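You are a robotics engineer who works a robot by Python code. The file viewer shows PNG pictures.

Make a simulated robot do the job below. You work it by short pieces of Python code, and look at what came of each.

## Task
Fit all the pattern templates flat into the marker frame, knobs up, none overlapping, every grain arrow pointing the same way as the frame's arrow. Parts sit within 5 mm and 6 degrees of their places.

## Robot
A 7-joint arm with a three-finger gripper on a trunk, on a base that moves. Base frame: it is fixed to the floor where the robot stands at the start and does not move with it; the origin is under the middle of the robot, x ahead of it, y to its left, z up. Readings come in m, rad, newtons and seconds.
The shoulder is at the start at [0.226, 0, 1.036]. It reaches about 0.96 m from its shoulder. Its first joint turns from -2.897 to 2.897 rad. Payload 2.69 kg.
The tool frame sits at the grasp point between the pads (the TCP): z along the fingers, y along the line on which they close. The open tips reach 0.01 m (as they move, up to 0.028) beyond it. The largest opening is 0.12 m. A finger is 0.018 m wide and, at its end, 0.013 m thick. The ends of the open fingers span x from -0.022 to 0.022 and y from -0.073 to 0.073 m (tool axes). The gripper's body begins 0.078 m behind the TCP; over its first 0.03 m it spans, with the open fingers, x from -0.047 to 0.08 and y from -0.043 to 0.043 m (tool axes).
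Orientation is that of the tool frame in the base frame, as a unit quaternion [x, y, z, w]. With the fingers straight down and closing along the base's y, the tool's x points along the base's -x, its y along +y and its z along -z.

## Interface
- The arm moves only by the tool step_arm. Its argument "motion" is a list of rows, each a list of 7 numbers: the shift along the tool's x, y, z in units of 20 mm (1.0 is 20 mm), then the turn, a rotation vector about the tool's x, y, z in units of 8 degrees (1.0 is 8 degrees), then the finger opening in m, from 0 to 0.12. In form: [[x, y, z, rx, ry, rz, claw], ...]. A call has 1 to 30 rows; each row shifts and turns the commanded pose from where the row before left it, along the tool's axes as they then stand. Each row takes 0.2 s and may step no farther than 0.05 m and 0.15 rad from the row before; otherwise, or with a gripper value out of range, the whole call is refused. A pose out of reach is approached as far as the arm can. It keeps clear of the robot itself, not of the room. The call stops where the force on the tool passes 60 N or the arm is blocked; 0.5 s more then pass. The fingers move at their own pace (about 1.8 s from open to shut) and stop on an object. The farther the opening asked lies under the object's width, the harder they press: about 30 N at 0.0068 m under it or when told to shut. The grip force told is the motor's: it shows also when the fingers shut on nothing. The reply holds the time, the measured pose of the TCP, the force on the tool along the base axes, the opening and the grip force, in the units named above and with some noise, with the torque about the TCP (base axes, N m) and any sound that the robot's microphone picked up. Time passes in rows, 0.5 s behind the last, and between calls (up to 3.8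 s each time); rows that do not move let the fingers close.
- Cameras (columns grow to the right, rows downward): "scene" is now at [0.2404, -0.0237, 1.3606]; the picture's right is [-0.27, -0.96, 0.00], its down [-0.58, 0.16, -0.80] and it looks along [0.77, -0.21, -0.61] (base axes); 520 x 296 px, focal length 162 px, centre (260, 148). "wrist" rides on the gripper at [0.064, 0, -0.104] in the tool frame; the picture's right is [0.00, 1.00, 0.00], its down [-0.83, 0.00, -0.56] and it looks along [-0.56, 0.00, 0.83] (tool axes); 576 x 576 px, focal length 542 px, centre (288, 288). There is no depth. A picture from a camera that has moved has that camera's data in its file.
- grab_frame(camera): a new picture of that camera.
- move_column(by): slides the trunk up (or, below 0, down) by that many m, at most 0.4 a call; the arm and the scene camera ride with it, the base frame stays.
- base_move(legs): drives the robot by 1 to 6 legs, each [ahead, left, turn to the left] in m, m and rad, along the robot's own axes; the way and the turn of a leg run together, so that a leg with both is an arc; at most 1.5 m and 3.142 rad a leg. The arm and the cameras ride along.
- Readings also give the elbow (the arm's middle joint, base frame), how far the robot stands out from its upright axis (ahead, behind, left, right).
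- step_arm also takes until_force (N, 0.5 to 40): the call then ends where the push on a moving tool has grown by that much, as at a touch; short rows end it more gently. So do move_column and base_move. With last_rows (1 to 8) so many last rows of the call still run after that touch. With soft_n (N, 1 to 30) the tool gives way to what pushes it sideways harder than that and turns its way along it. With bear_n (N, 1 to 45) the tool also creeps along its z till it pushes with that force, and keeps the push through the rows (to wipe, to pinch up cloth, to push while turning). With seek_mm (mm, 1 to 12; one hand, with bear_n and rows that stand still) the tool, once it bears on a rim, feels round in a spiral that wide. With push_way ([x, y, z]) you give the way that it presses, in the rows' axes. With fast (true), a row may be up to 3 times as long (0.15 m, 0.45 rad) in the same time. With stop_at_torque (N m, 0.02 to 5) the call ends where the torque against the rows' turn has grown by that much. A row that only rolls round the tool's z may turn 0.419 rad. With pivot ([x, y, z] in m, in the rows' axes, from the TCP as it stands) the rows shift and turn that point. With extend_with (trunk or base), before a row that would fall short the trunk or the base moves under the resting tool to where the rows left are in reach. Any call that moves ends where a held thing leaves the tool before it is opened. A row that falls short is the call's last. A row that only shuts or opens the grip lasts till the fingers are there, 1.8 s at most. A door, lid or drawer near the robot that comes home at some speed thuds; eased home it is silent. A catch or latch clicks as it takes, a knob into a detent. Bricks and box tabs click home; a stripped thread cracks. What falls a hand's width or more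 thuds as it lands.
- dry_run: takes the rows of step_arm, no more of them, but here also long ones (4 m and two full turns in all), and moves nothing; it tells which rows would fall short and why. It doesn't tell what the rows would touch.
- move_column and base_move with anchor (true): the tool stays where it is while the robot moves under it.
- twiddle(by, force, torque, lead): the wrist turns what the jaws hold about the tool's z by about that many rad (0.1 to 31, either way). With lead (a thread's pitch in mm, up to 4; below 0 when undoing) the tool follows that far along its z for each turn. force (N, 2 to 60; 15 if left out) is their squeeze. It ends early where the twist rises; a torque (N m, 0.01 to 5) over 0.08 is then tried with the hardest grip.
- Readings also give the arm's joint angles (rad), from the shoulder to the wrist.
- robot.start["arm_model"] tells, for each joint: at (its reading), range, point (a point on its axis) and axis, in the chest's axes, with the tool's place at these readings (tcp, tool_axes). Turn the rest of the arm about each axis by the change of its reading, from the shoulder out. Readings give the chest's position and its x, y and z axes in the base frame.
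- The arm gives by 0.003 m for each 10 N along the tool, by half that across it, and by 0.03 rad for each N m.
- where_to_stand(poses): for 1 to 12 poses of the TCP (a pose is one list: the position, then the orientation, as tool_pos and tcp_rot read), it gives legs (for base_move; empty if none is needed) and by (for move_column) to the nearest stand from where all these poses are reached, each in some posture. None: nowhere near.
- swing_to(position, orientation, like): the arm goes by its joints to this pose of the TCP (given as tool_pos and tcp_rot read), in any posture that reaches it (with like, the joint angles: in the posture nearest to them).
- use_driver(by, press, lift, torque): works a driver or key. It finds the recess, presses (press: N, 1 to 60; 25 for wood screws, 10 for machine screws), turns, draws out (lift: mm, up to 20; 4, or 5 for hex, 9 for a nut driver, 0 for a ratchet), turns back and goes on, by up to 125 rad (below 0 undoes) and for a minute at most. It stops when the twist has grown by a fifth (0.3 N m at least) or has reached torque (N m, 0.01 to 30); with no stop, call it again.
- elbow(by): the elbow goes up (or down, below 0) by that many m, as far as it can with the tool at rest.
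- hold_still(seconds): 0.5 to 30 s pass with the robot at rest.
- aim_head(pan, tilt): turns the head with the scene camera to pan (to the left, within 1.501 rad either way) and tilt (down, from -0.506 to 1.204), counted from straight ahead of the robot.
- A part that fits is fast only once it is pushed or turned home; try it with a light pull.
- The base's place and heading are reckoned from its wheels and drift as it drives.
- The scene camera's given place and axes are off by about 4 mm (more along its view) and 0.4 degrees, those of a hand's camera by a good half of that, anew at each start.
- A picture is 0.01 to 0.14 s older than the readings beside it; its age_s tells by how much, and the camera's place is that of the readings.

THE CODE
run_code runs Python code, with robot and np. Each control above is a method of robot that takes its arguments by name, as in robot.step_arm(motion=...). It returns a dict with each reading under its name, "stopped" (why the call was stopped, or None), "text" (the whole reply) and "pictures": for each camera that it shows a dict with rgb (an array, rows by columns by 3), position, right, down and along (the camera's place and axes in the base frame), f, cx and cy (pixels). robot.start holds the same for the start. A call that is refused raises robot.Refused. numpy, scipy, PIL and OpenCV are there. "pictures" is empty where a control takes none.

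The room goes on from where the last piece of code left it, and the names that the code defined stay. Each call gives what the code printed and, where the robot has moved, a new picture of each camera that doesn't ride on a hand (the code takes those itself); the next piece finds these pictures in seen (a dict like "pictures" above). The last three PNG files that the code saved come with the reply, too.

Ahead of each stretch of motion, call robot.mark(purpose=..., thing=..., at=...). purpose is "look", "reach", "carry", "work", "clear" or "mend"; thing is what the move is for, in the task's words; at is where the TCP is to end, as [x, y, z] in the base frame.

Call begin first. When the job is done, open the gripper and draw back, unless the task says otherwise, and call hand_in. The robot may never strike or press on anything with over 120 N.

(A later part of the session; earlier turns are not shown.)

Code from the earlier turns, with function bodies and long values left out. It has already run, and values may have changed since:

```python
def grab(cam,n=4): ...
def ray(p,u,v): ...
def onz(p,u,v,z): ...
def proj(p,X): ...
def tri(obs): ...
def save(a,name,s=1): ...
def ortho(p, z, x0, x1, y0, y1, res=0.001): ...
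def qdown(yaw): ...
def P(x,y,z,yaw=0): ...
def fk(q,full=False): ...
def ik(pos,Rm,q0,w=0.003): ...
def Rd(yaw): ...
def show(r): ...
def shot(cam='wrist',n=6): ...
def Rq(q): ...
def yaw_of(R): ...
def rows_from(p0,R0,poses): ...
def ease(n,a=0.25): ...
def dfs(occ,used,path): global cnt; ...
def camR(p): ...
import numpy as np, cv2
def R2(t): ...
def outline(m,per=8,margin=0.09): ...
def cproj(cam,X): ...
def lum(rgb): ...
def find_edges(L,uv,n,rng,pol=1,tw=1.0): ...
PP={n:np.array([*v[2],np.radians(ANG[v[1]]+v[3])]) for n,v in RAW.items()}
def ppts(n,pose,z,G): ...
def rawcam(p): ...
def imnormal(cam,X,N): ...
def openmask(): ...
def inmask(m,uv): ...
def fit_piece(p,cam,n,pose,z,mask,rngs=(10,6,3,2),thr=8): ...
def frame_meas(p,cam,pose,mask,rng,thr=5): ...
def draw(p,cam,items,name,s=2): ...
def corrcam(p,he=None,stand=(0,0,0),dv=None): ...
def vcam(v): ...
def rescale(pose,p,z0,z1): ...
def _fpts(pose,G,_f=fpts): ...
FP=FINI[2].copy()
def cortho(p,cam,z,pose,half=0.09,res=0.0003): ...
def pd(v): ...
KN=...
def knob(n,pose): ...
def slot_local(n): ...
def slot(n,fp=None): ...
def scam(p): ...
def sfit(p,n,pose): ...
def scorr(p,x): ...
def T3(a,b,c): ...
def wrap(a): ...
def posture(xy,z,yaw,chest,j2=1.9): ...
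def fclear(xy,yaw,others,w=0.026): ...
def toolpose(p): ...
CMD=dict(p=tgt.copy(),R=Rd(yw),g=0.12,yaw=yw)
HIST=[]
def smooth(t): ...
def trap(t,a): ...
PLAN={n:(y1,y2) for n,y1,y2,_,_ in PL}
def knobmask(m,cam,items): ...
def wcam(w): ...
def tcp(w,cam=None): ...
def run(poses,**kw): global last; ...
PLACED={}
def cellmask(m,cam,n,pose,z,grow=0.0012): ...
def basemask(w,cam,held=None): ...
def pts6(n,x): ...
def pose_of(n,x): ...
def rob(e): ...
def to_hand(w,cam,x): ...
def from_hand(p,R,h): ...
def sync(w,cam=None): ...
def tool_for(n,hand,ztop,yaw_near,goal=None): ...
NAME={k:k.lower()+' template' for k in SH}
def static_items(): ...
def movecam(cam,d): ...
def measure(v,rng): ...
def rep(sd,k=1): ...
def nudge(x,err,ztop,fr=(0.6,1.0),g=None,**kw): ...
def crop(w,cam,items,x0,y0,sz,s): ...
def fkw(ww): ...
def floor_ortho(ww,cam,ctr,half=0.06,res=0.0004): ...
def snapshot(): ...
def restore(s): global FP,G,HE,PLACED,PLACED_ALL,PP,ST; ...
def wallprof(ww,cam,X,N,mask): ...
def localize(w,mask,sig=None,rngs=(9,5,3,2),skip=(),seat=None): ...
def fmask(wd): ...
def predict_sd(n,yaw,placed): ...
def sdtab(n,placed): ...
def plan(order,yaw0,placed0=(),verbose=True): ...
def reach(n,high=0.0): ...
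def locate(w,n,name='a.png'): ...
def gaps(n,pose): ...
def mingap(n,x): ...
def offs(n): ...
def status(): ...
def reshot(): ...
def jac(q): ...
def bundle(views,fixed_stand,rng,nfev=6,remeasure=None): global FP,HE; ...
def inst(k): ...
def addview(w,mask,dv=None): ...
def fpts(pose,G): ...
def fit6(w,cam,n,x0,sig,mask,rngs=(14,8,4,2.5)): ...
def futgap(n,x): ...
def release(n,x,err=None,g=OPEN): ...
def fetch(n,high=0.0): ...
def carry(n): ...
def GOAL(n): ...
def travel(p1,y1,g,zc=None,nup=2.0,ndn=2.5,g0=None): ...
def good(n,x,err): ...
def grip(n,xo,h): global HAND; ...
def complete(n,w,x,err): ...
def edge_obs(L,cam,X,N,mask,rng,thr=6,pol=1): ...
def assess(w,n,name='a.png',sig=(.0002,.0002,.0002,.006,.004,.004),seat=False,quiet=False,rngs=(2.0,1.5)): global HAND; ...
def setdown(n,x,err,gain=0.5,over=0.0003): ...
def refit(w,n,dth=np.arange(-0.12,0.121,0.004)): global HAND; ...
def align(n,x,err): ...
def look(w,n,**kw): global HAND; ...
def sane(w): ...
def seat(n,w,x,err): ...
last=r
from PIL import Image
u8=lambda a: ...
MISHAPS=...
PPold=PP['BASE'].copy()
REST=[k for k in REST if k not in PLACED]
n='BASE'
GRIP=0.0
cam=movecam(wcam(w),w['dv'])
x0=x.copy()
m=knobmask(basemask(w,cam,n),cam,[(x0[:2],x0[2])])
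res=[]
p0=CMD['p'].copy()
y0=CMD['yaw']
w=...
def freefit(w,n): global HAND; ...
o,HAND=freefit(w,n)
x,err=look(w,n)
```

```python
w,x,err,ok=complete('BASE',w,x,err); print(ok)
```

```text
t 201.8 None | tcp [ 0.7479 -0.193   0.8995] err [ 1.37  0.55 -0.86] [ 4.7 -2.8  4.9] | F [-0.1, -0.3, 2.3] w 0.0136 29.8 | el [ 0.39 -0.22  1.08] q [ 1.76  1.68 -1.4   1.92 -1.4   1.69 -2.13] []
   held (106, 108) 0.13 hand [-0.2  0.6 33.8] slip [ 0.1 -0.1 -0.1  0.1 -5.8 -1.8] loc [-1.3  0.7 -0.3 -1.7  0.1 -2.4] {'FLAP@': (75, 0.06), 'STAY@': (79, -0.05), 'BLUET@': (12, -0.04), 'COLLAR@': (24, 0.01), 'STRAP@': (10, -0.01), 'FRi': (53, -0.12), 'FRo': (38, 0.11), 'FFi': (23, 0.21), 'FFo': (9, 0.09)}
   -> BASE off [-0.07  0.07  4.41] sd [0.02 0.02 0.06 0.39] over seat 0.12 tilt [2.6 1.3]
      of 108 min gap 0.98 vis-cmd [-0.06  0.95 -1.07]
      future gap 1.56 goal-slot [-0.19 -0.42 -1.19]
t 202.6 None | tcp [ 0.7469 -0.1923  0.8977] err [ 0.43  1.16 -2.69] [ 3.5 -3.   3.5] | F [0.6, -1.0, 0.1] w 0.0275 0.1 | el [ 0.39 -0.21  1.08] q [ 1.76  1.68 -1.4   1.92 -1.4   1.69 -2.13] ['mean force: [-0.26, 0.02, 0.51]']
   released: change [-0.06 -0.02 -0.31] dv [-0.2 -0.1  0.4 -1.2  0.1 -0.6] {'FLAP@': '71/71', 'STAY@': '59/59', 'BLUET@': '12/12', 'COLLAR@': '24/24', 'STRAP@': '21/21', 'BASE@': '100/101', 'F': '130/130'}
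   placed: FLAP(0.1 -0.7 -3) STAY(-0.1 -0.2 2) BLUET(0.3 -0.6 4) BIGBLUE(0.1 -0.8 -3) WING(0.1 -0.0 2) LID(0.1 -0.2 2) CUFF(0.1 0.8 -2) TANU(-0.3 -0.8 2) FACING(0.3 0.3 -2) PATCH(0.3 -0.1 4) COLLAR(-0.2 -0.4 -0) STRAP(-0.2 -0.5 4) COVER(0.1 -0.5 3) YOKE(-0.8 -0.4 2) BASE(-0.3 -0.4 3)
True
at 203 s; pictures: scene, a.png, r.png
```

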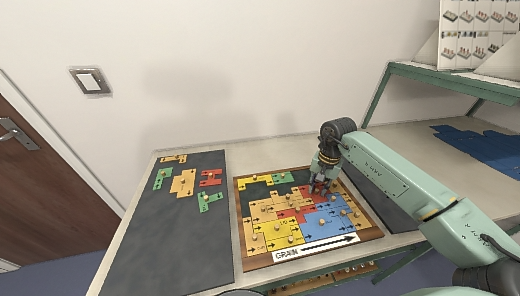

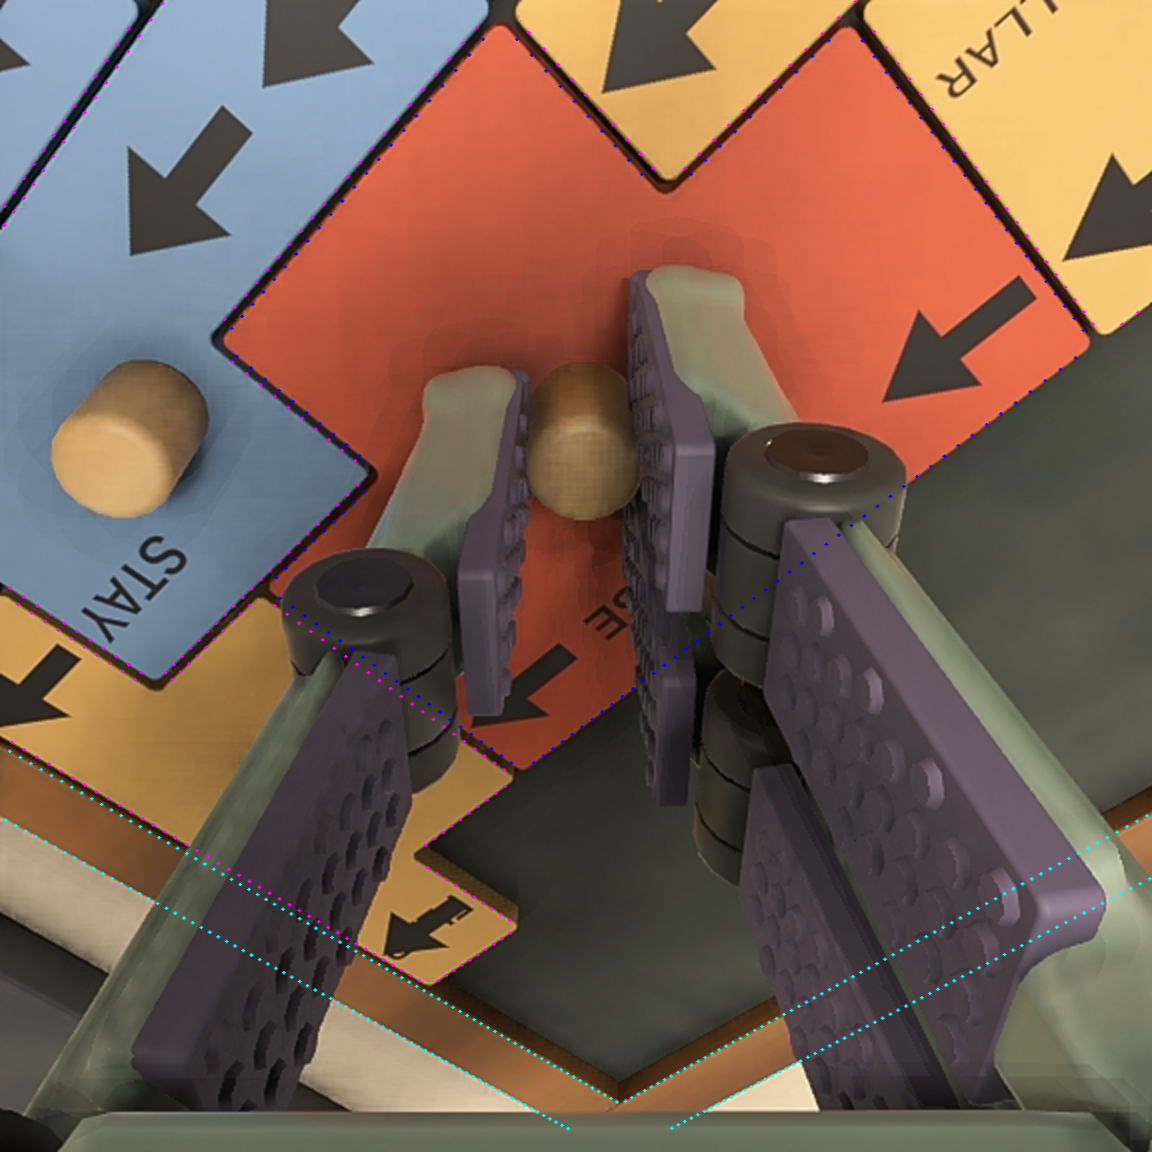

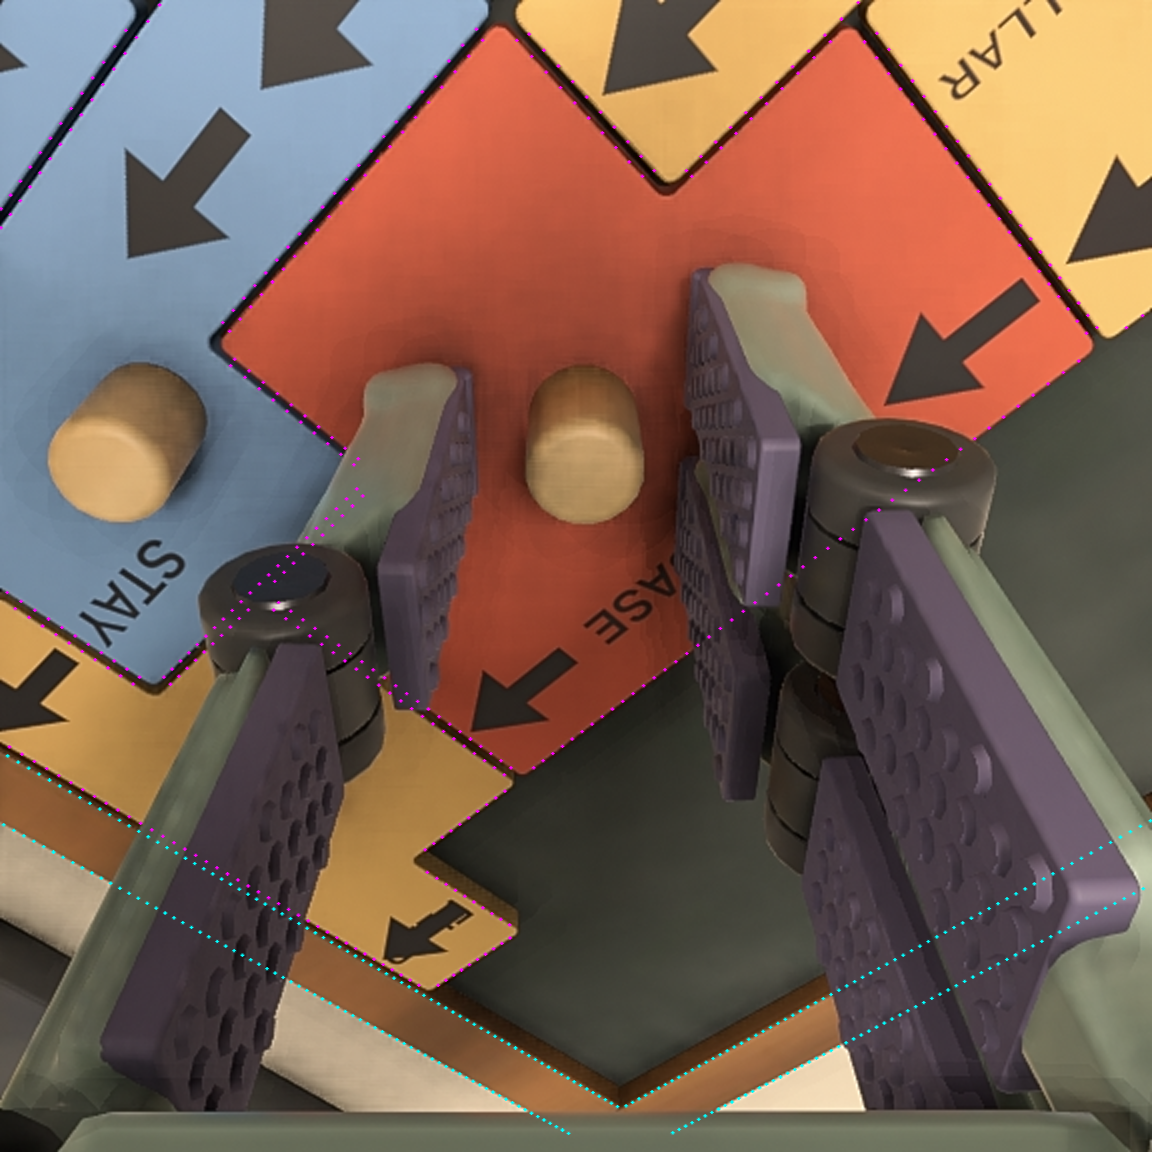

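```python
for i,h_ in enumerate(HIST):
    if 'cmd' in h_ and h_['cmd']['g']<0.012:
        r=h_['r'];hd=''
        if 'held' in h_:
            hd=np.round(to_hand(h_,wcam(h_),h_['held'][0])[0]*1e3,2)
        print(i,r['time_s'],h_['cmd']['g'],r['gripper_width'],r['grasp_force'],r.get('mean force',''),hd)
print({k:(len(CELLS[k]) if 'CELLS' in globals() else None,KN[k]) for k in KN})
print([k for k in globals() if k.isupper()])
```

```text
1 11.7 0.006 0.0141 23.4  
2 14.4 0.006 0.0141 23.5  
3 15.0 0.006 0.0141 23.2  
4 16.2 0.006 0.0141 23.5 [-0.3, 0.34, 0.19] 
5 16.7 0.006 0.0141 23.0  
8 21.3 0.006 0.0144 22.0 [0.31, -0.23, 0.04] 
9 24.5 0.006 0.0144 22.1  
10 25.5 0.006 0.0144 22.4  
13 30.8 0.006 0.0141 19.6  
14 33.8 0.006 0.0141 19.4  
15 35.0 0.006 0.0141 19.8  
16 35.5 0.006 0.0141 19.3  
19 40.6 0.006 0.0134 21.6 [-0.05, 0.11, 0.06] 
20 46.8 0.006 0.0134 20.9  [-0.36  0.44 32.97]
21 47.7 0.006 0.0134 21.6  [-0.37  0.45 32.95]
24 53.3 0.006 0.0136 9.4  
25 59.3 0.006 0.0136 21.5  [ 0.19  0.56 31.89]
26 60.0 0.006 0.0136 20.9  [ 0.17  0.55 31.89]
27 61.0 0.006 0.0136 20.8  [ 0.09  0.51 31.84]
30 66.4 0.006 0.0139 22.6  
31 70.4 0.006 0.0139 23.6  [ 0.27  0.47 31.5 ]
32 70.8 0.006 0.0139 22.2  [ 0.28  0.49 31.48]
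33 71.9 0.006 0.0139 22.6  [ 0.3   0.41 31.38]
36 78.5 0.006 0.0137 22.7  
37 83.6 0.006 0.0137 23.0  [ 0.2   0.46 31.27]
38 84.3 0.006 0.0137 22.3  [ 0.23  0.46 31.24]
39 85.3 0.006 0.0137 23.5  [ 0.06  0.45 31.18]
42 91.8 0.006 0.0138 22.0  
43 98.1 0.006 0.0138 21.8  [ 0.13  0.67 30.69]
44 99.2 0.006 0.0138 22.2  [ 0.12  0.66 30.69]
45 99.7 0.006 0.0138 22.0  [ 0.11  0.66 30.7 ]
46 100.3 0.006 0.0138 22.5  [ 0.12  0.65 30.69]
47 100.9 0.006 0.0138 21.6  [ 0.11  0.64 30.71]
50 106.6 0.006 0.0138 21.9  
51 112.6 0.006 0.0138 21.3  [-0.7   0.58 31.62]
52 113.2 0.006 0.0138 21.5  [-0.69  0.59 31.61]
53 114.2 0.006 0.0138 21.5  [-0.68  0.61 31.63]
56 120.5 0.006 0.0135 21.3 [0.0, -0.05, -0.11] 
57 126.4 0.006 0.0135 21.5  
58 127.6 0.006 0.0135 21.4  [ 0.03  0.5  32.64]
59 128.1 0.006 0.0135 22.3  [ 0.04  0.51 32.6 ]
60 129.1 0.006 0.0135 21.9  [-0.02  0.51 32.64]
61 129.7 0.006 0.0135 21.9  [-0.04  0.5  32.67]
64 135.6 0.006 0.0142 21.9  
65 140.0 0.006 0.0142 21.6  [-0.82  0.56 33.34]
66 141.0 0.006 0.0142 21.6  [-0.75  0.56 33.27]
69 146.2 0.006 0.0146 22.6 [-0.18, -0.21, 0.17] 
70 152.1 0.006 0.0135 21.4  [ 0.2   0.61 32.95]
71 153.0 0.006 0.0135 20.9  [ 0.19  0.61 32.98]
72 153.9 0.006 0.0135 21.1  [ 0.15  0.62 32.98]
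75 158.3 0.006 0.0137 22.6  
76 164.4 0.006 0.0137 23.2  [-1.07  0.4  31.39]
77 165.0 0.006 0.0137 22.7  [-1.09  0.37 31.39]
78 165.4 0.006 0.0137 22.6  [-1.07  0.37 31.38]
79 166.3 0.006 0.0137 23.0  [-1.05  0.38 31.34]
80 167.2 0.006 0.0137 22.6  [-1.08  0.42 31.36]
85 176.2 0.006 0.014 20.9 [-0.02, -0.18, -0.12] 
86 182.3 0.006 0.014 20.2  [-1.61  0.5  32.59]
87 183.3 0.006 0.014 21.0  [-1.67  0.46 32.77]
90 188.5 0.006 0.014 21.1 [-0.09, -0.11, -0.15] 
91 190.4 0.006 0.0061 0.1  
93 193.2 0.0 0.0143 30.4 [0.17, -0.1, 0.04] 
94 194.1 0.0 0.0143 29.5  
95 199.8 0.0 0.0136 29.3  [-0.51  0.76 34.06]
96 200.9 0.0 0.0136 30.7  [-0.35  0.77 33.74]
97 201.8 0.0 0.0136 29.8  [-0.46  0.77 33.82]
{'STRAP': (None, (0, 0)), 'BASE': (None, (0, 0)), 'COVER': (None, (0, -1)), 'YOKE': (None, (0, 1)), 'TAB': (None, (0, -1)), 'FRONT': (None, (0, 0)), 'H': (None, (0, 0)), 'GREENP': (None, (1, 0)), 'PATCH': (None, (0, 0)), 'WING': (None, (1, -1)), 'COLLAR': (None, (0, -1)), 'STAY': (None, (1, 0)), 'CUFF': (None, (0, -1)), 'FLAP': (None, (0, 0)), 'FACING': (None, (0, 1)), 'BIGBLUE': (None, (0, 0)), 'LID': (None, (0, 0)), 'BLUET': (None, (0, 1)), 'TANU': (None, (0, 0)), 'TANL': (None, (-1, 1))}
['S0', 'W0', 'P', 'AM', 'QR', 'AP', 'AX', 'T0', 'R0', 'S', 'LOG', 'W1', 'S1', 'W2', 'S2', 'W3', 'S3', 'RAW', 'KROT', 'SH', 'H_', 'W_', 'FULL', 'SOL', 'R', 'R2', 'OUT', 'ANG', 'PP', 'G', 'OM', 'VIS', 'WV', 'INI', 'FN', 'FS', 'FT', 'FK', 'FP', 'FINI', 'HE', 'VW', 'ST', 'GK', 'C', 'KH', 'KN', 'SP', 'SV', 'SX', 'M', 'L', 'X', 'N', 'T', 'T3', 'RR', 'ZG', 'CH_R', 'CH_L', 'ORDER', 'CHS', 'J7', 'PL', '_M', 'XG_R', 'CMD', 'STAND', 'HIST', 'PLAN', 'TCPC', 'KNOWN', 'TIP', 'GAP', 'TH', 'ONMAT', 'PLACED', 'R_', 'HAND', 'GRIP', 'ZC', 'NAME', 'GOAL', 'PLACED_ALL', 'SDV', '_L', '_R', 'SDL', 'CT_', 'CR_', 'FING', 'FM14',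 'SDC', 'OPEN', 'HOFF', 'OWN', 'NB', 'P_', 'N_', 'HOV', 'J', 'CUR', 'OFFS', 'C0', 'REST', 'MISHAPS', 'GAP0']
at 203 s; pictures: none, as the robot has not moved
```

```python
GRIP=0.006;GAP=0.0035
REST=[k for k in REST if k not in PLACED];plan(REST,CMD['yaw'],list(PLACED))
def fetch(n,high=0.0):
    global HAND
    w=reach(n,high);assert last['stopped'] is None;xo,h=locate(w,n,'g.png')
    assert np.abs(h[0][:2]).max()<0.005,h[0]
    addview(w,w['mask']);w=grip(n,xo,h);w=carry(n);assert last['stopped'] is None
    cam=wcam(w);x0=from_hand(*tcp(w),HAND);m=knobmask(basemask(w,cam,n),cam,[(x0[:2],x0[2])])
    tot=inmask(m,cproj(cam,pts6(n,x0)[0])).sum();o=fit6(w,cam,n,x0,(.0002,.0002,.0002,.006,.004,.004),m,rngs=(2,1.5))
    if o[2]<0.7*tot: print('   slipped?',o[2],tot);o,HAND=freefit(w,n)
    x,err=look(w,n)
    return w,x,err
w,x,err=fetch('TAB')
```

```text
TAB      -120 -41 64.2 25.3 0.12 -2.19 0.11
FRONT    -120 -30 66.1 41.7 0.05 -2.62 0.11
H        -30 -27 153.4 22.4 -1.69 -1.98 0.09
GREENP   -15 -108 77.5 10.1 -1.88 -0.79 0.11
TANL     -70 19 1000.0 26.4 -1.32 -2.59 0.16
t 206.3 None | tcp [0.8208 0.1993 0.9034] err [1.3  0.13 2.62] [2.4 3.6 4.7] | F [-0.6, -1.1, 0.2] w 0.0275 0.0 | el [ 0.65 -0.11  1.15] q [ 0.94  1.88 -1.46  2.12 -1.24  1.5   0.13] []
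   locate TAB (63, 63) 0.05 vs map [ 0.16 -0.97  0.73  2.73] in hand [-1.64  0.24 33.39]
t 207.2 None | tcp [0.8193 0.1996 0.9007] err [0.51 1.27 1.24] [1.8 5.5 2.4] | F [-0.8, 0.8, 0.1] w 0.0141 22.0 | el [ 0.65 -0.12  1.15] q [ 0.95  1.88 -1.46  2.12 -1.24  1.5   0.13] []
   gripped (61, 61) 0.04 hand [ 0.25  0.53 31.02] turned 20.4 tilt [-1.2 -0.7]
t 210.7 None | tcp [ 0.8171 -0.154   0.9094] err [-2.21  0.6   5.05] [-1.9 -5.4  2.9] | F [-1.9, -1.7, 13.6] w 0.0136 22.6 | el [ 0.47 -0.21  1.09] q [ 1.55  1.7  -1.4   1.81 -1.41  1.7  -2.12] []
   slipped? 8 61
   freefit (49, 50, 0.06900605389470425) change [ 0.04  1.26 -6.83 45.08 19.96  5.5 ] hand [ 1.11  1.47 37.85]
   held (49, 51) 0.07 hand [ 1.1  1.5 37.9] slip [ 0.   0.  -0.   0.2  0.5  0.1] loc [ 0.4 -0.7 -0.3 -2.5  0.4 -0.8] {'FLAP@': (12, -0.06), 'PATCH@': (39, 0.07), 'COLLAR@': (9, 0.1), 'BASE@': (52, 0.26), 'FRi': (12, -0.63), 'FRo': (12, -0.1), 'FFi': (50, 0.3), 'FFo': (54, 0.05)}
   -> TAB off [-1.71  0.7  47.46] sd [0.04 0.05 0.12 0.39] over seat 5.89 tilt [21.5 -3.7]
      of 61 min gap -2.03 vis-cmd [-1.9  -0.44  4.81]
at 211 s; pictures: scene, g.png, a.png
```

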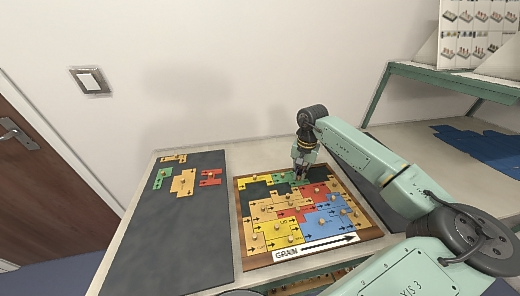

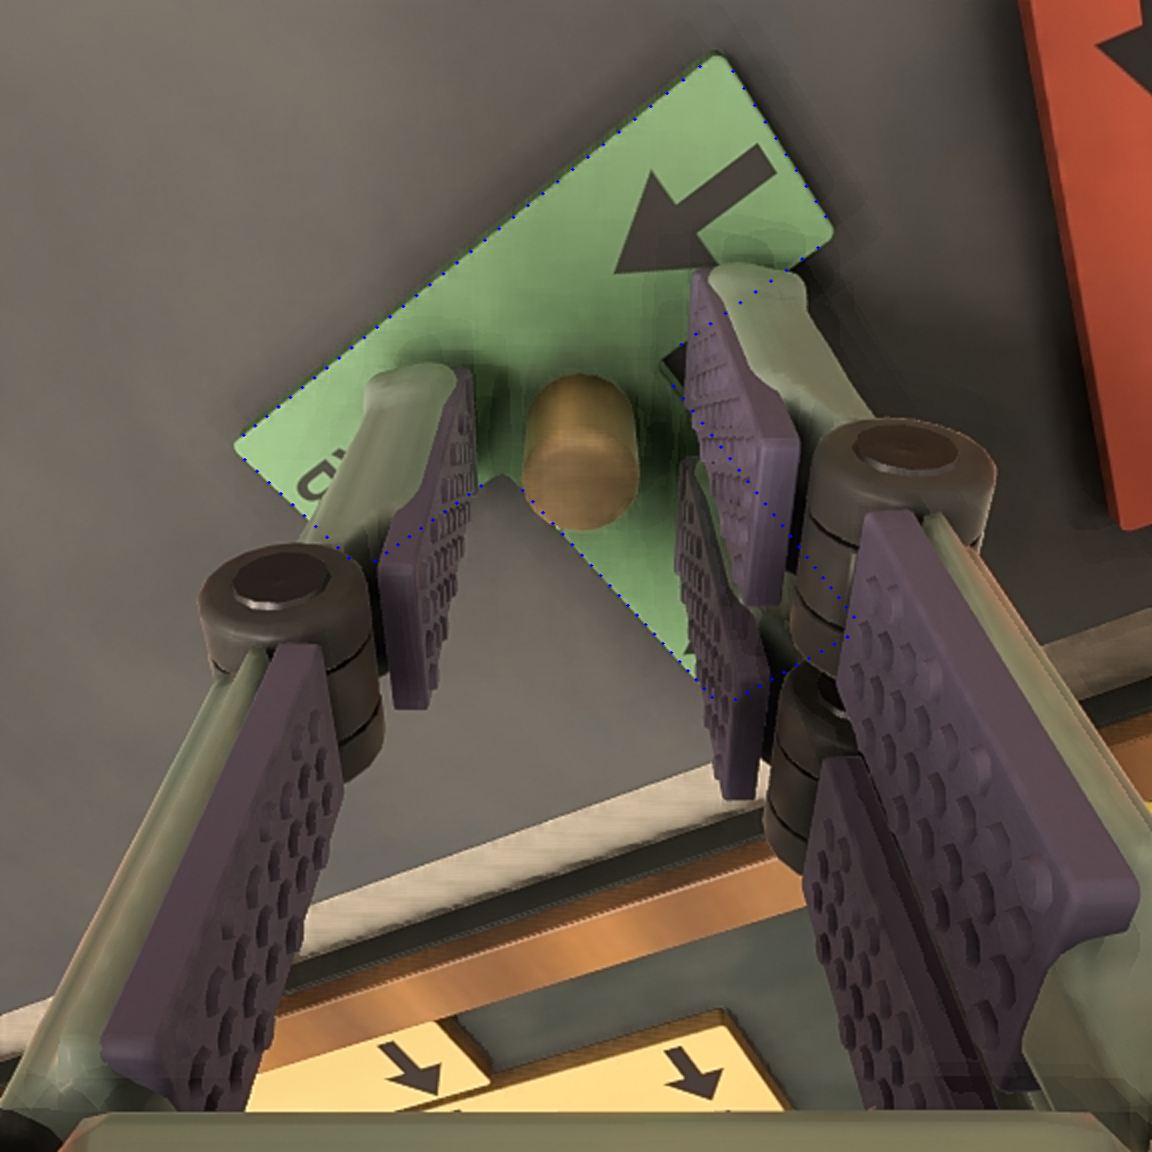

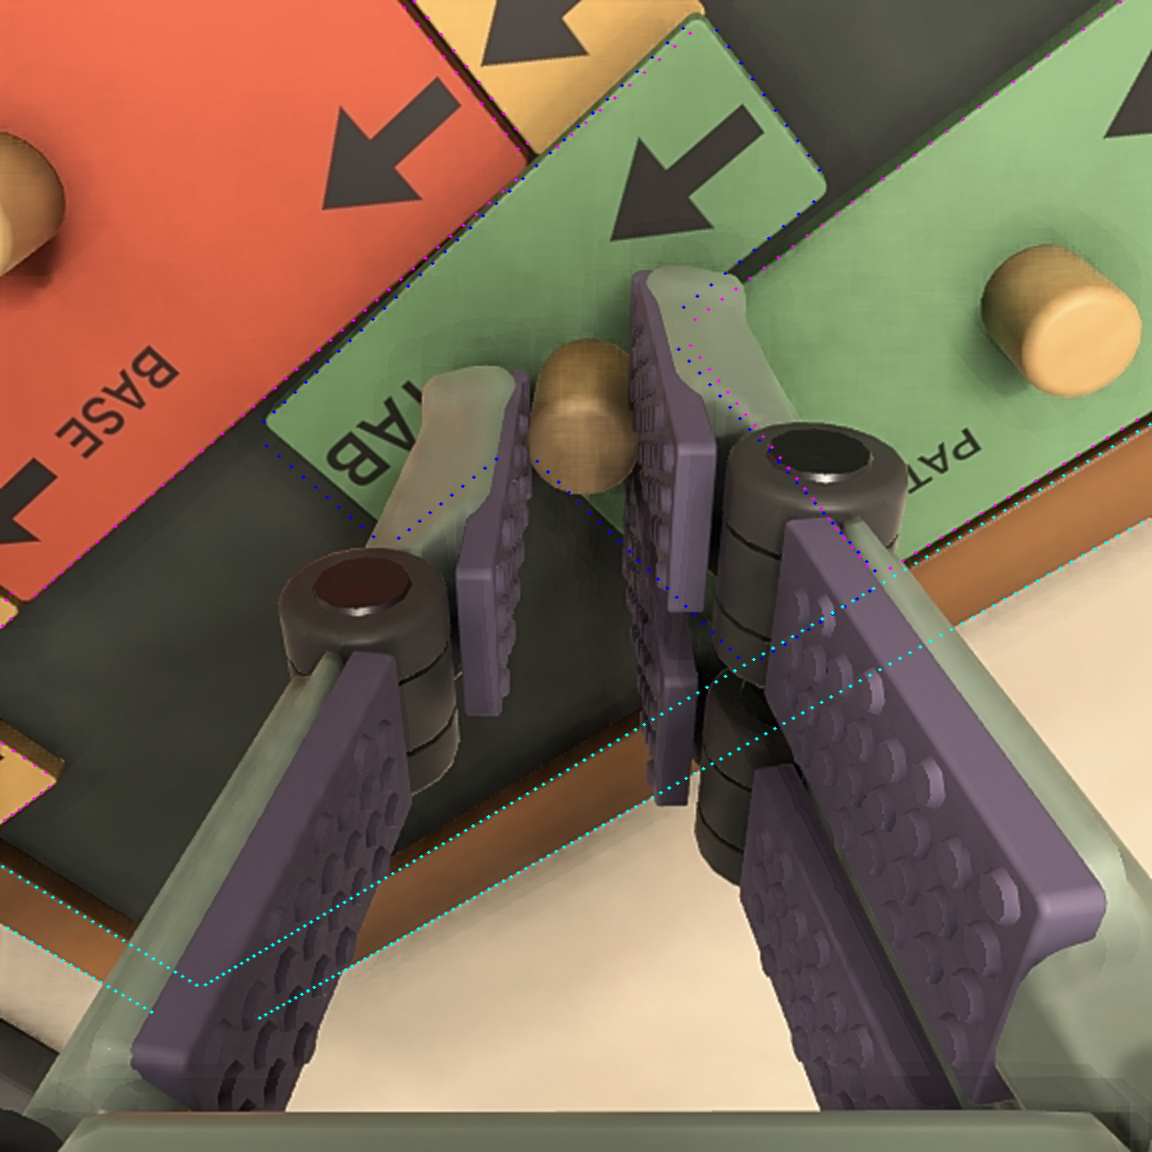

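```python
n='TAB'
MISHAPS.append('TAB slid ~7 mm / turned in the fingers during its carry and bore (14 N) on its neighbours')
cam=movecam(wcam(w),w['dv']);x0=x.copy();p_,R_=tcp(w,cam);m=knobmask(basemask(w,cam,n),cam,[(x0[:2],x0[2])])
res=[]
for dz in(0,-0.002,0.002):
 for d in(0,0.03,-0.03,0.06):
  for a_ in(-0.04,0,0.04):
   for b_ in(-0.04,0,0.04):
    xx=np.r_[(p_+R_@[0.0001,0.00055,HAND[0][2]-dz]),x0[3]+d,a_,b_]
    try:
        o=fit6(w,cam,n,xx,(.0007,.0003,.003,.05,.1,.1),m,rngs=(5,3,2,1.5));res.append(o)
    except Exception as e: pass
res.sort(key=lambda o:-o[2])
for o in res[:8]: print(o[2:],np.round(o[0],4),np.round(o[1]*1e3,2),np.round(to_hand(w,cam,o[0])[0]*1e3,2))
draw(w,cam,[(pts6(n,res[0][0])[0],(0,0,255))],'a.png')
print(last['text'])
for k in PLACED: print(k, np.round(np.degrees(wrap(FP[2]-PLAN[k][1]))%360,1) if k in PLAN else None)
for i,h_ in enumerate(HIST):
    if 'cmd' in h_ and h_['cmd']['g']<0.012 and 'held' in h_:
        hh=to_hand(h_,wcam(h_),h_['held'][0]);print(i,h_['r']['gripper_width'],round(np.degrees(np.arctan2(hh[1][1,0],hh[1][0,0])),1),np.round(hh[0]*1e3,2))
```

```text
(59, 59, 0.056714066198803925) [ 0.8183 -0.1532  0.8691 -1.5777  0.067  -0.0291] [ 0.08  0.06  0.28  1.89  7.7  13.57] [ 0.88  1.87 40.04]
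(59, 59, 0.058364396183099326) [ 0.8183 -0.1532  0.8691 -1.5777  0.0671 -0.029 ] [ 0.08  0.06  0.27  1.89  7.69 13.56] [ 0.88  1.87 40.04]
(57, 57, 0.05307443821973751) [ 0.8183 -0.1536  0.8688 -1.5749  0.0818 -0.0157] [ 0.07  0.07  0.28  1.78  6.65 10.24] [ 0.65  1.6  40.32]
(56, 56, 0.0517860211187659) [ 0.8183 -0.1536  0.8688 -1.5749  0.0822 -0.0155] [ 0.07  0.07  0.28  1.79  6.66 10.29] [ 0.64  1.59 40.32]
(56, 56, 0.05119393238344369) [ 0.8183 -0.1536  0.8687 -1.5753  0.0791 -0.0166] [ 0.09  0.07  0.38  1.93  8.61 10.08] [ 0.62  1.61 40.44]
(56, 56, 0.05003950001312306) [ 0.8183 -0.1536  0.8688 -1.5749  0.0822 -0.0151] [ 0.07  0.07  0.28  1.78  6.65 10.2 ] [ 0.64  1.59 40.33]
(48, 50, 0.06577354718245534) [ 0.8183 -0.1545  0.8681 -1.5699  0.11   -0.0047] [ 0.09  0.29  0.34  2.79 11.45 16.3 ] [-0.03  0.92 41.  ]
(48, 50, 0.06590824335061425) [ 0.8183 -0.1545  0.8681 -1.5699  0.1099 -0.0061] [ 0.09  0.29  0.34  2.75 11.34 16.17] [-0.05  0.91 41.01]
time_s: 210.7
tool_pos: [0.8189, -0.1483, 0.9075]
tcp_rot: [0.361, 0.933, -0.001, 0.003]
wrist_force: [-1.9, -1.7, 13.6]
moment: [0.05, 0.04, -0.03]
gripper_width: 0.0136
grasp_force: 22.6
joint angles: [1.548, 1.702, -1.398, 1.808, -1.407, 1.703, -2.121]
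elbow: [0.4687, -0.2123, 1.0878]
joints allow a turn about the tool's z of: [3.491, -0.873]
trunk travel left (down, up): [-0.613, 0.0]
robot x, y, heading: [0.1971, 0.1432, -0.0]
stands out: [0.668, 0.306, 0.306, 0.418]
chest position: [0.3227, 0.1414, 1.0358]
chest axes: [[1.0, 0.0004, 0.0012], [-0.0004, 1.0, -0.0004], [-0.0012, 0.0004, 1.0]]
head pan, tilt: [-0.274, 0.651]
FLAP 311.3
STAY 292.8
BLUET 288.0
BIGBLUE 82.8
WING 257.8
LID 358.0
CUFF 112.8
TANU 312.7
FACING 157.8
PATCH 346.4
COLLAR 73.7
STRAP 246.9
COVER 61.2
YOKE 216.4
BASE 310.4
20 0.0134 97.5 [-0.36  0.44 32.97]
21 0.0134 97.5 [-0.37  0.45 32.95]
25 0.0136 -80.8 [ 0.19  0.56 31.89]
26 0.0136 -80.8 [ 0.17  0.55 31.89]
27 0.0136 -80.9 [ 0.09  0.51 31.84]
31 0.0139 -179.0 [ 0.27  0.47 31.5 ]
32 0.0139 -179.0 [ 0.28  0.49 31.48]
33 0.0139 -178.9 [ 0.3   0.41 31.38]
37 0.0137 66.1 [ 0.2   0.46 31.27]
38 0.0137 66.0 [ 0.23  0.46 31.24]
39 0.0137 66.1 [ 0.06  0.45 31.18]
43 0.0138 -133.6 [ 0.13  0.67 30.69]
44 0.0138 -133.6 [ 0.12  0.66 30.69]
45 0.0138 -133.6 [ 0.11  0.66 30.7 ]
46 0.0138 -133.6 [ 0.12  0.65 30.69]
47 0.0138 -133.6 [ 0.11  0.64 30.71]
51 0.0138 23.4 [-0.7   0.58 31.62]
52 0.0138 23.4 [-0.69  0.59 31.61]
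53 0.0138 23.4 [-0.68  0.61 31.63]
58 0.0135 -167.0 [ 0.03  0.5  32.64]
59 0.0135 -167.0 [ 0.04  0.51 32.6 ]
60 0.0135 -167.0 [-0.02  0.51 32.64]
61 0.0135 -167.0 [-0.04  0.5  32.67]
65 0.0142 107.5 [-0.82  0.56 33.34]
66 0.0142 107.5 [-0.75  0.56 33.27]
70 0.0135 -63.6 [ 0.2   0.61 32.95]
71 0.0135 -63.7 [ 0.19  0.61 32.98]
72 0.0135 -63.7 [ 0.15  0.62 32.98]
76 0.0137 119.9 [-1.07  0.4  31.39]
77 0.0137 119.9 [-1.09  0.37 31.39]
78 0.0137 119.9 [-1.07  0.37 31.38]
79 0.0137 119.9 [-1.05  0.38 31.34]
80 0.0137 119.9 [-1.08  0.42 31.36]
86 0.014 -35.5 [-1.61  0.5  32.59]
87 0.014 -35.4 [-1.67  0.46 32.77]
95 0.0136 -134.8 [-0.51  0.76 34.06]
96 0.0136 -134.8 [-0.35  0.77 33.74]
97 0.0136 -134.8 [-0.46  0.77 33.82]
101 0.0136 -131.8 [ 1.12  1.49 37.86]
at 211 s; pictures: a.png
```

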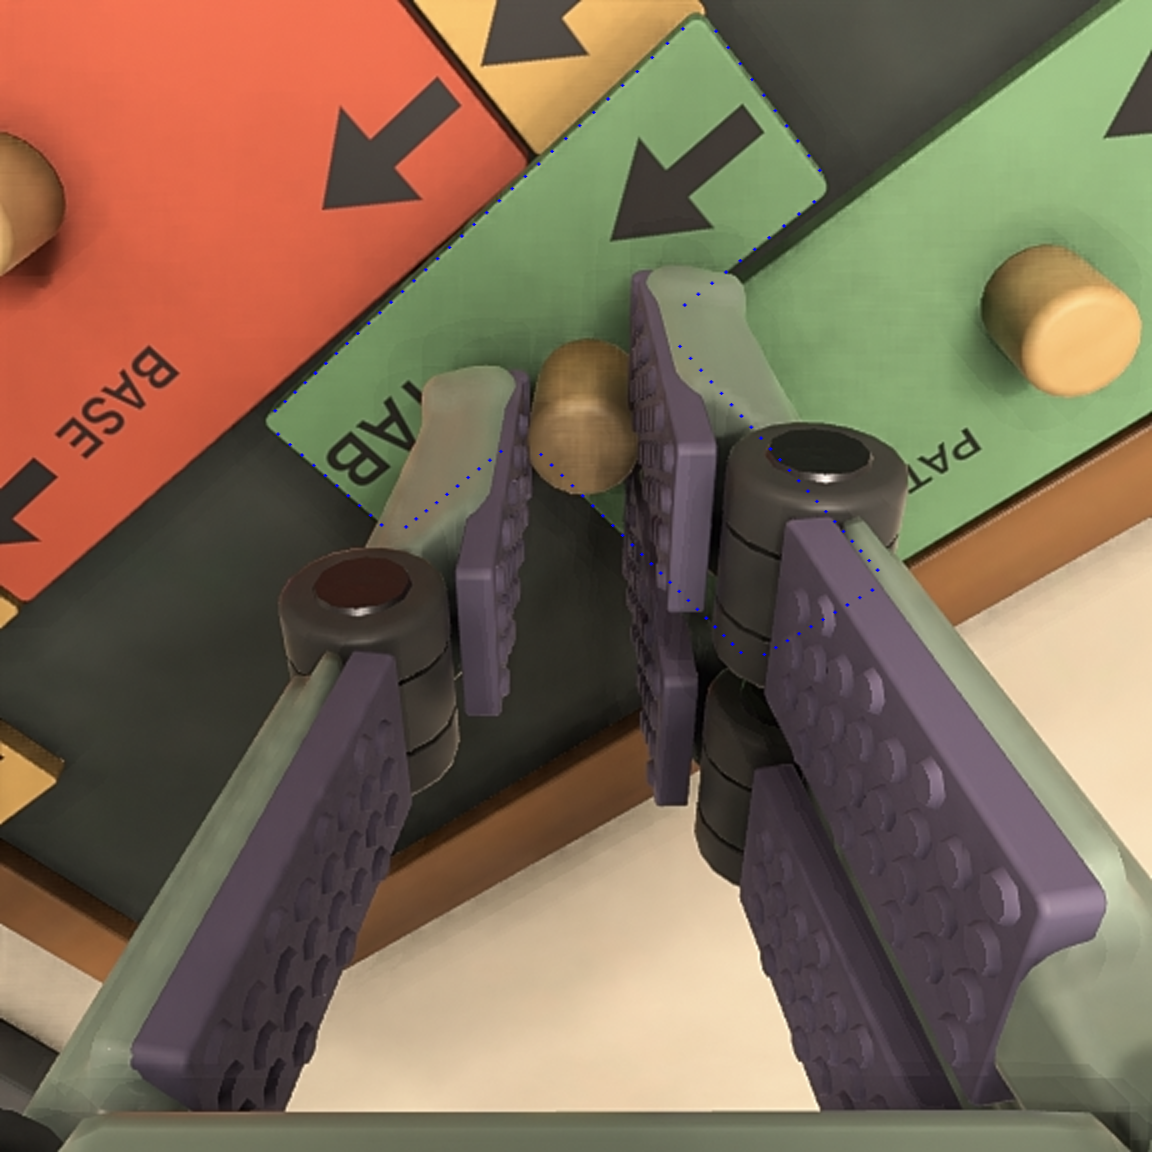

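```python
def crop(i): return u8(HIST[i]['rgb'][120:440,130:460])
rows=[]
for a_,b_ in((69,70),(94,95),(100,101)):
    A,B=crop(a_),crop(b_)
    ea=lambda I:np.clip(np.hypot(*np.gradient(np.log(I.astype(float).mean(2)+8)))*900,0,255)
    D=np.dstack([ea(A),ea(B),ea(B)]).astype(np.uint8)
    rows.append(np.hstack([A,B,D]))
Image.fromarray(np.vstack(rows)).resize((1485,1440),Image.LANCZOS).save('a.png')
for k in PLACED: print(k,np.round(np.degrees(PLAN[k])))
```

```text
FLAP [-55. -45.]
STAY [-30. -26.]
BLUET [-25. -21.]
BIGBLUE [   0. -176.]
WING [-175.    9.]
LID [ -5. -91.]
CUFF [-120. -206.]
TANU [-230.  -46.]
FACING [ -75. -251.]
PATCH [-280.  -80.]
COLLAR [ -77. -167.]
STRAP [-160.   20.]
COVER [  25. -155.]
YOKE [-130. -310.]
BASE [-213.  -44.]
at 211 s; pictures: a.png
```

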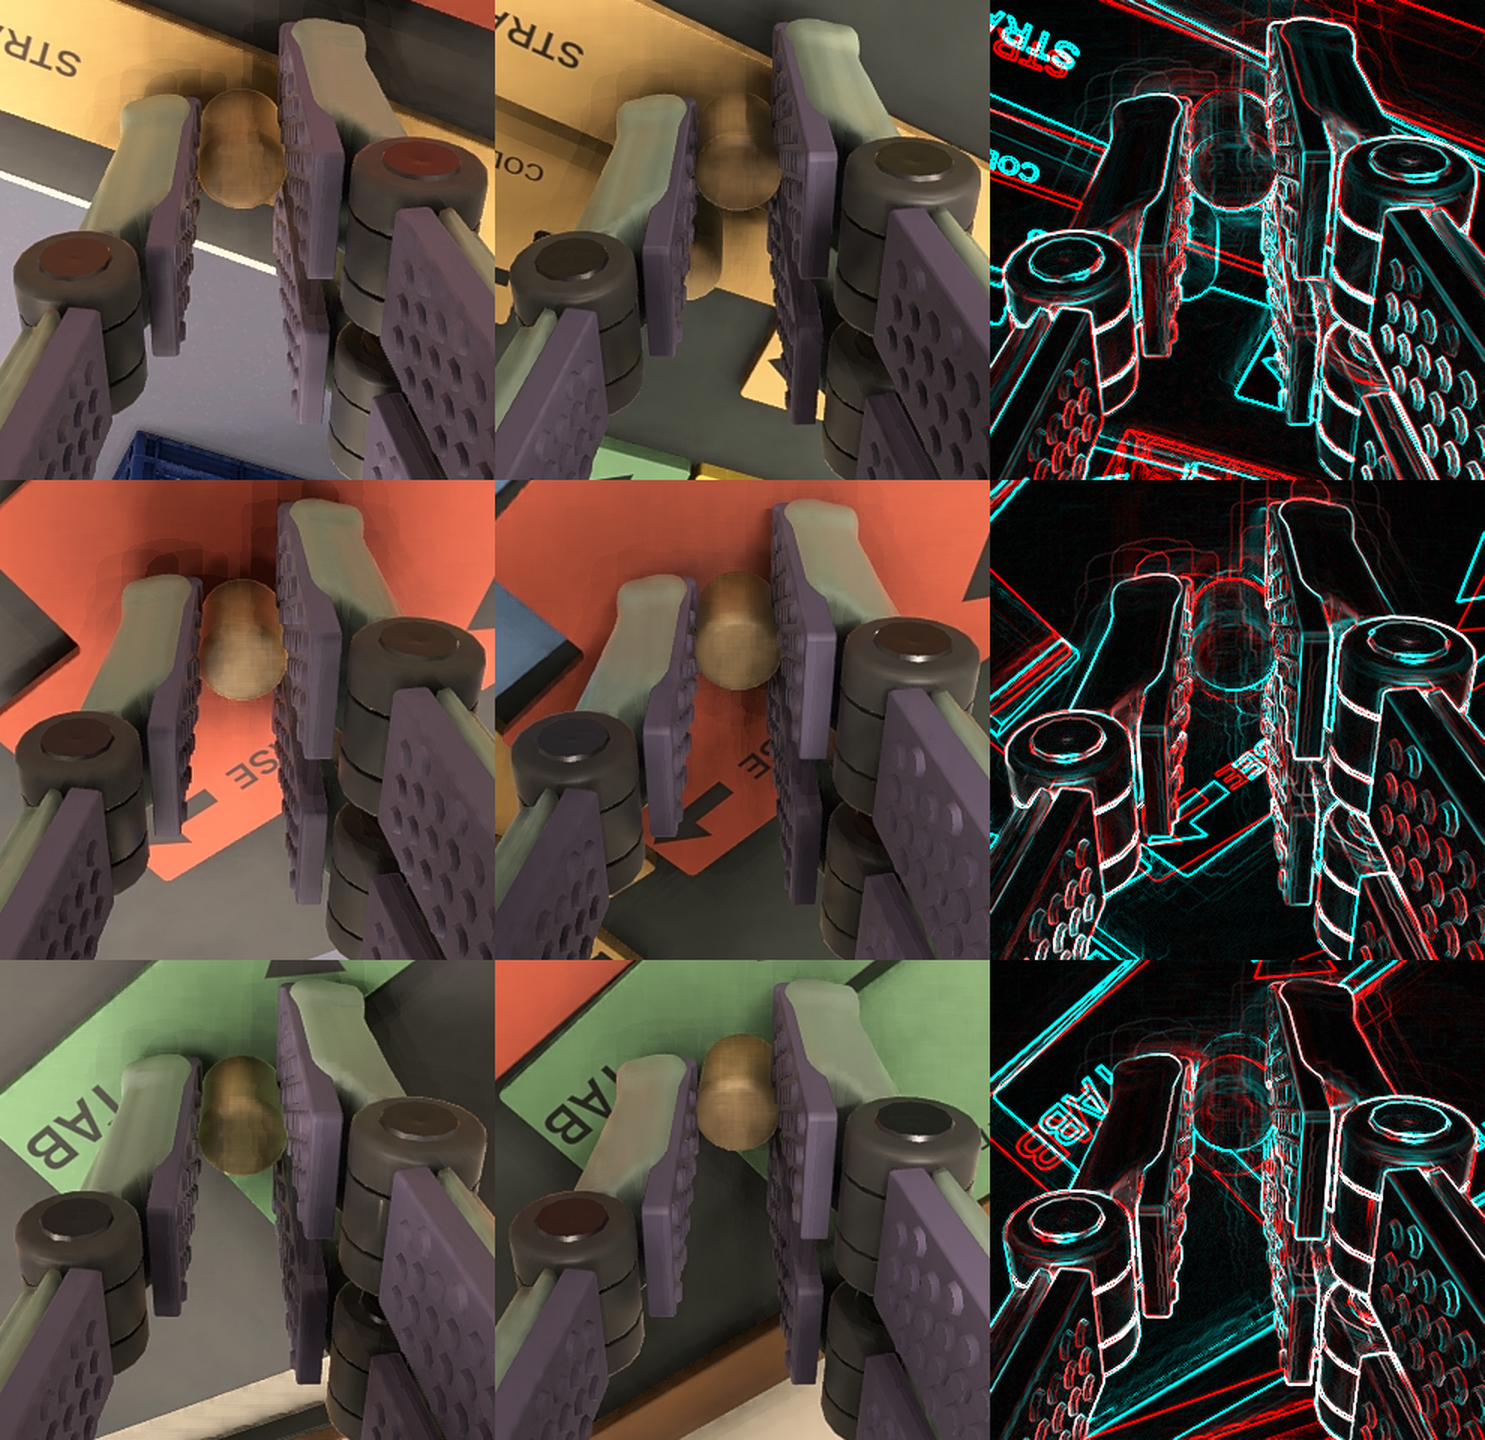

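```python
xt=res[0][0];HAND=to_hand(w,cam,xt);e=wrap(xt[3]-GOAL(n)[2]);print(e)
p0=CMD['p'].copy();y0=CMD['yaw']
robot.mark(purpose='mend',thing=NAME[n],at=[float(p0[0]),float(p0[1]),float(p0[2]+0.001)])
w=run([(p0+[0,0,0.005],y0,GRIP),(p0+[0,0,0.008],y0-e*.5,GRIP),(p0+[0,0,0.0095],y0-e,GRIP)])
def freefit(w,n,show=3):
    cam=wcam(w);p_,R_=tcp(w);x0=from_hand(p_,R_,HAND);m=knobmask(basemask(w,cam,n),cam,[(x0[:2],x0[2])]);res=[]
    for dz in(0,0.002,0.004,0.006,0.009,0.012):
        if HAND[0][2]+dz>0.045: continue
        for d in(0,-0.04,0.04,-0.08,0.08):
            for tl in ({(0.,0.),(round(x0[4],2),round(x0[5],2))} if np.hypot(*x0[4:])>0.02 else [(0,0)]):
                xx=np.r_[p_+R_@[0.0001,0.00055,HAND[0][2]+dz],x0[3]+d,tl]
                try: res.append(fit6(w,cam,n,xx,(.0007,.0007,.03,.05,.1,.1),m,rngs=(4,2.5,1.5)))
                except Exception: pass
    res.sort(key=lambda o:-o[2])
    for o in res[:show]: print('   freefit',o[2:],'change',np.round((o[0]-x0)*1e3,2),'hand',np.round(to_hand(w,cam,o[0])[0]*1e3,2))
    o=res[0];return o,to_hand(w,cam,o[0])
o,HAND=freefit(w,n,6);x,err=look(w,n)
```

```text
0.05315251275021726
t 211.8 None | tcp [ 0.8197 -0.1553  0.9127] err [ 0.37 -0.75 -1.12] [ 3.7  1.6 -0.7] | F [-0.7, 0.1, 0.0] w 0.0136 22.6 | el [ 0.47 -0.22  1.09] q [ 1.54  1.71 -1.4   1.79 -1.39  1.71 -2.07] []
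   freefit (60, 60, 0.059590147381479185) change [ 0.07 -0.08  0.14 -0.77 -7.19  6.99] hand [ 0.78  1.87 39.9 ]
   freefit (60, 60, 0.05878353009639879) change [ 0.08 -0.08  0.13 -0.85 -7.58  6.74] hand [ 0.77  1.87 39.91]
   freefit (60, 60, 0.06150406327655809) change [ 0.08 -0.08  0.13 -0.89 -7.77  6.06] hand [ 0.77  1.87 39.91]
   freefit (60, 60, 0.06181535610977298) change [ 0.08 -0.08  0.12 -1.01 -8.29  5.3 ] hand [ 0.77  1.87 39.91]
   freefit (60, 60, 0.07392382977126119) change [ 0.08 -0.08  0.12 -1.14 -8.51  5.31] hand [ 0.77  1.87 39.92]
   freefit (60, 60, 0.059636753124898884) change [ 0.07 -0.08  0.14 -0.76 -7.17  7.04] hand [ 0.78  1.87 39.9 ]
   held (60, 60) 0.06 hand [ 0.8  1.9 39.9] slip [0.  0.  0.  0.  0.  0.1] loc [-0.8  0.6 -1.  -1.6 -0.5  2.6] {'FLAP@': (23, -0.04), 'PATCH@': (30, 0.05), 'COLLAR@': (19, 0.14), 'BASE@': (58, 0.43), 'FRi': (15, -0.43), 'FRo': (12, -0.2), 'FFi': (54, -0.27), 'FFo': (60, 0.43)}
   -> TAB off [ 0.35  1.21 -1.31] sd [0.04 0.06 0.1  0.34] over seat 6.56 tilt [ 64.7 -19.6]
      of 60 min gap 0.07 vis-cmd [-0.22 -0.19 -2.  ]
at 212 s; pictures: scene, a.png
```

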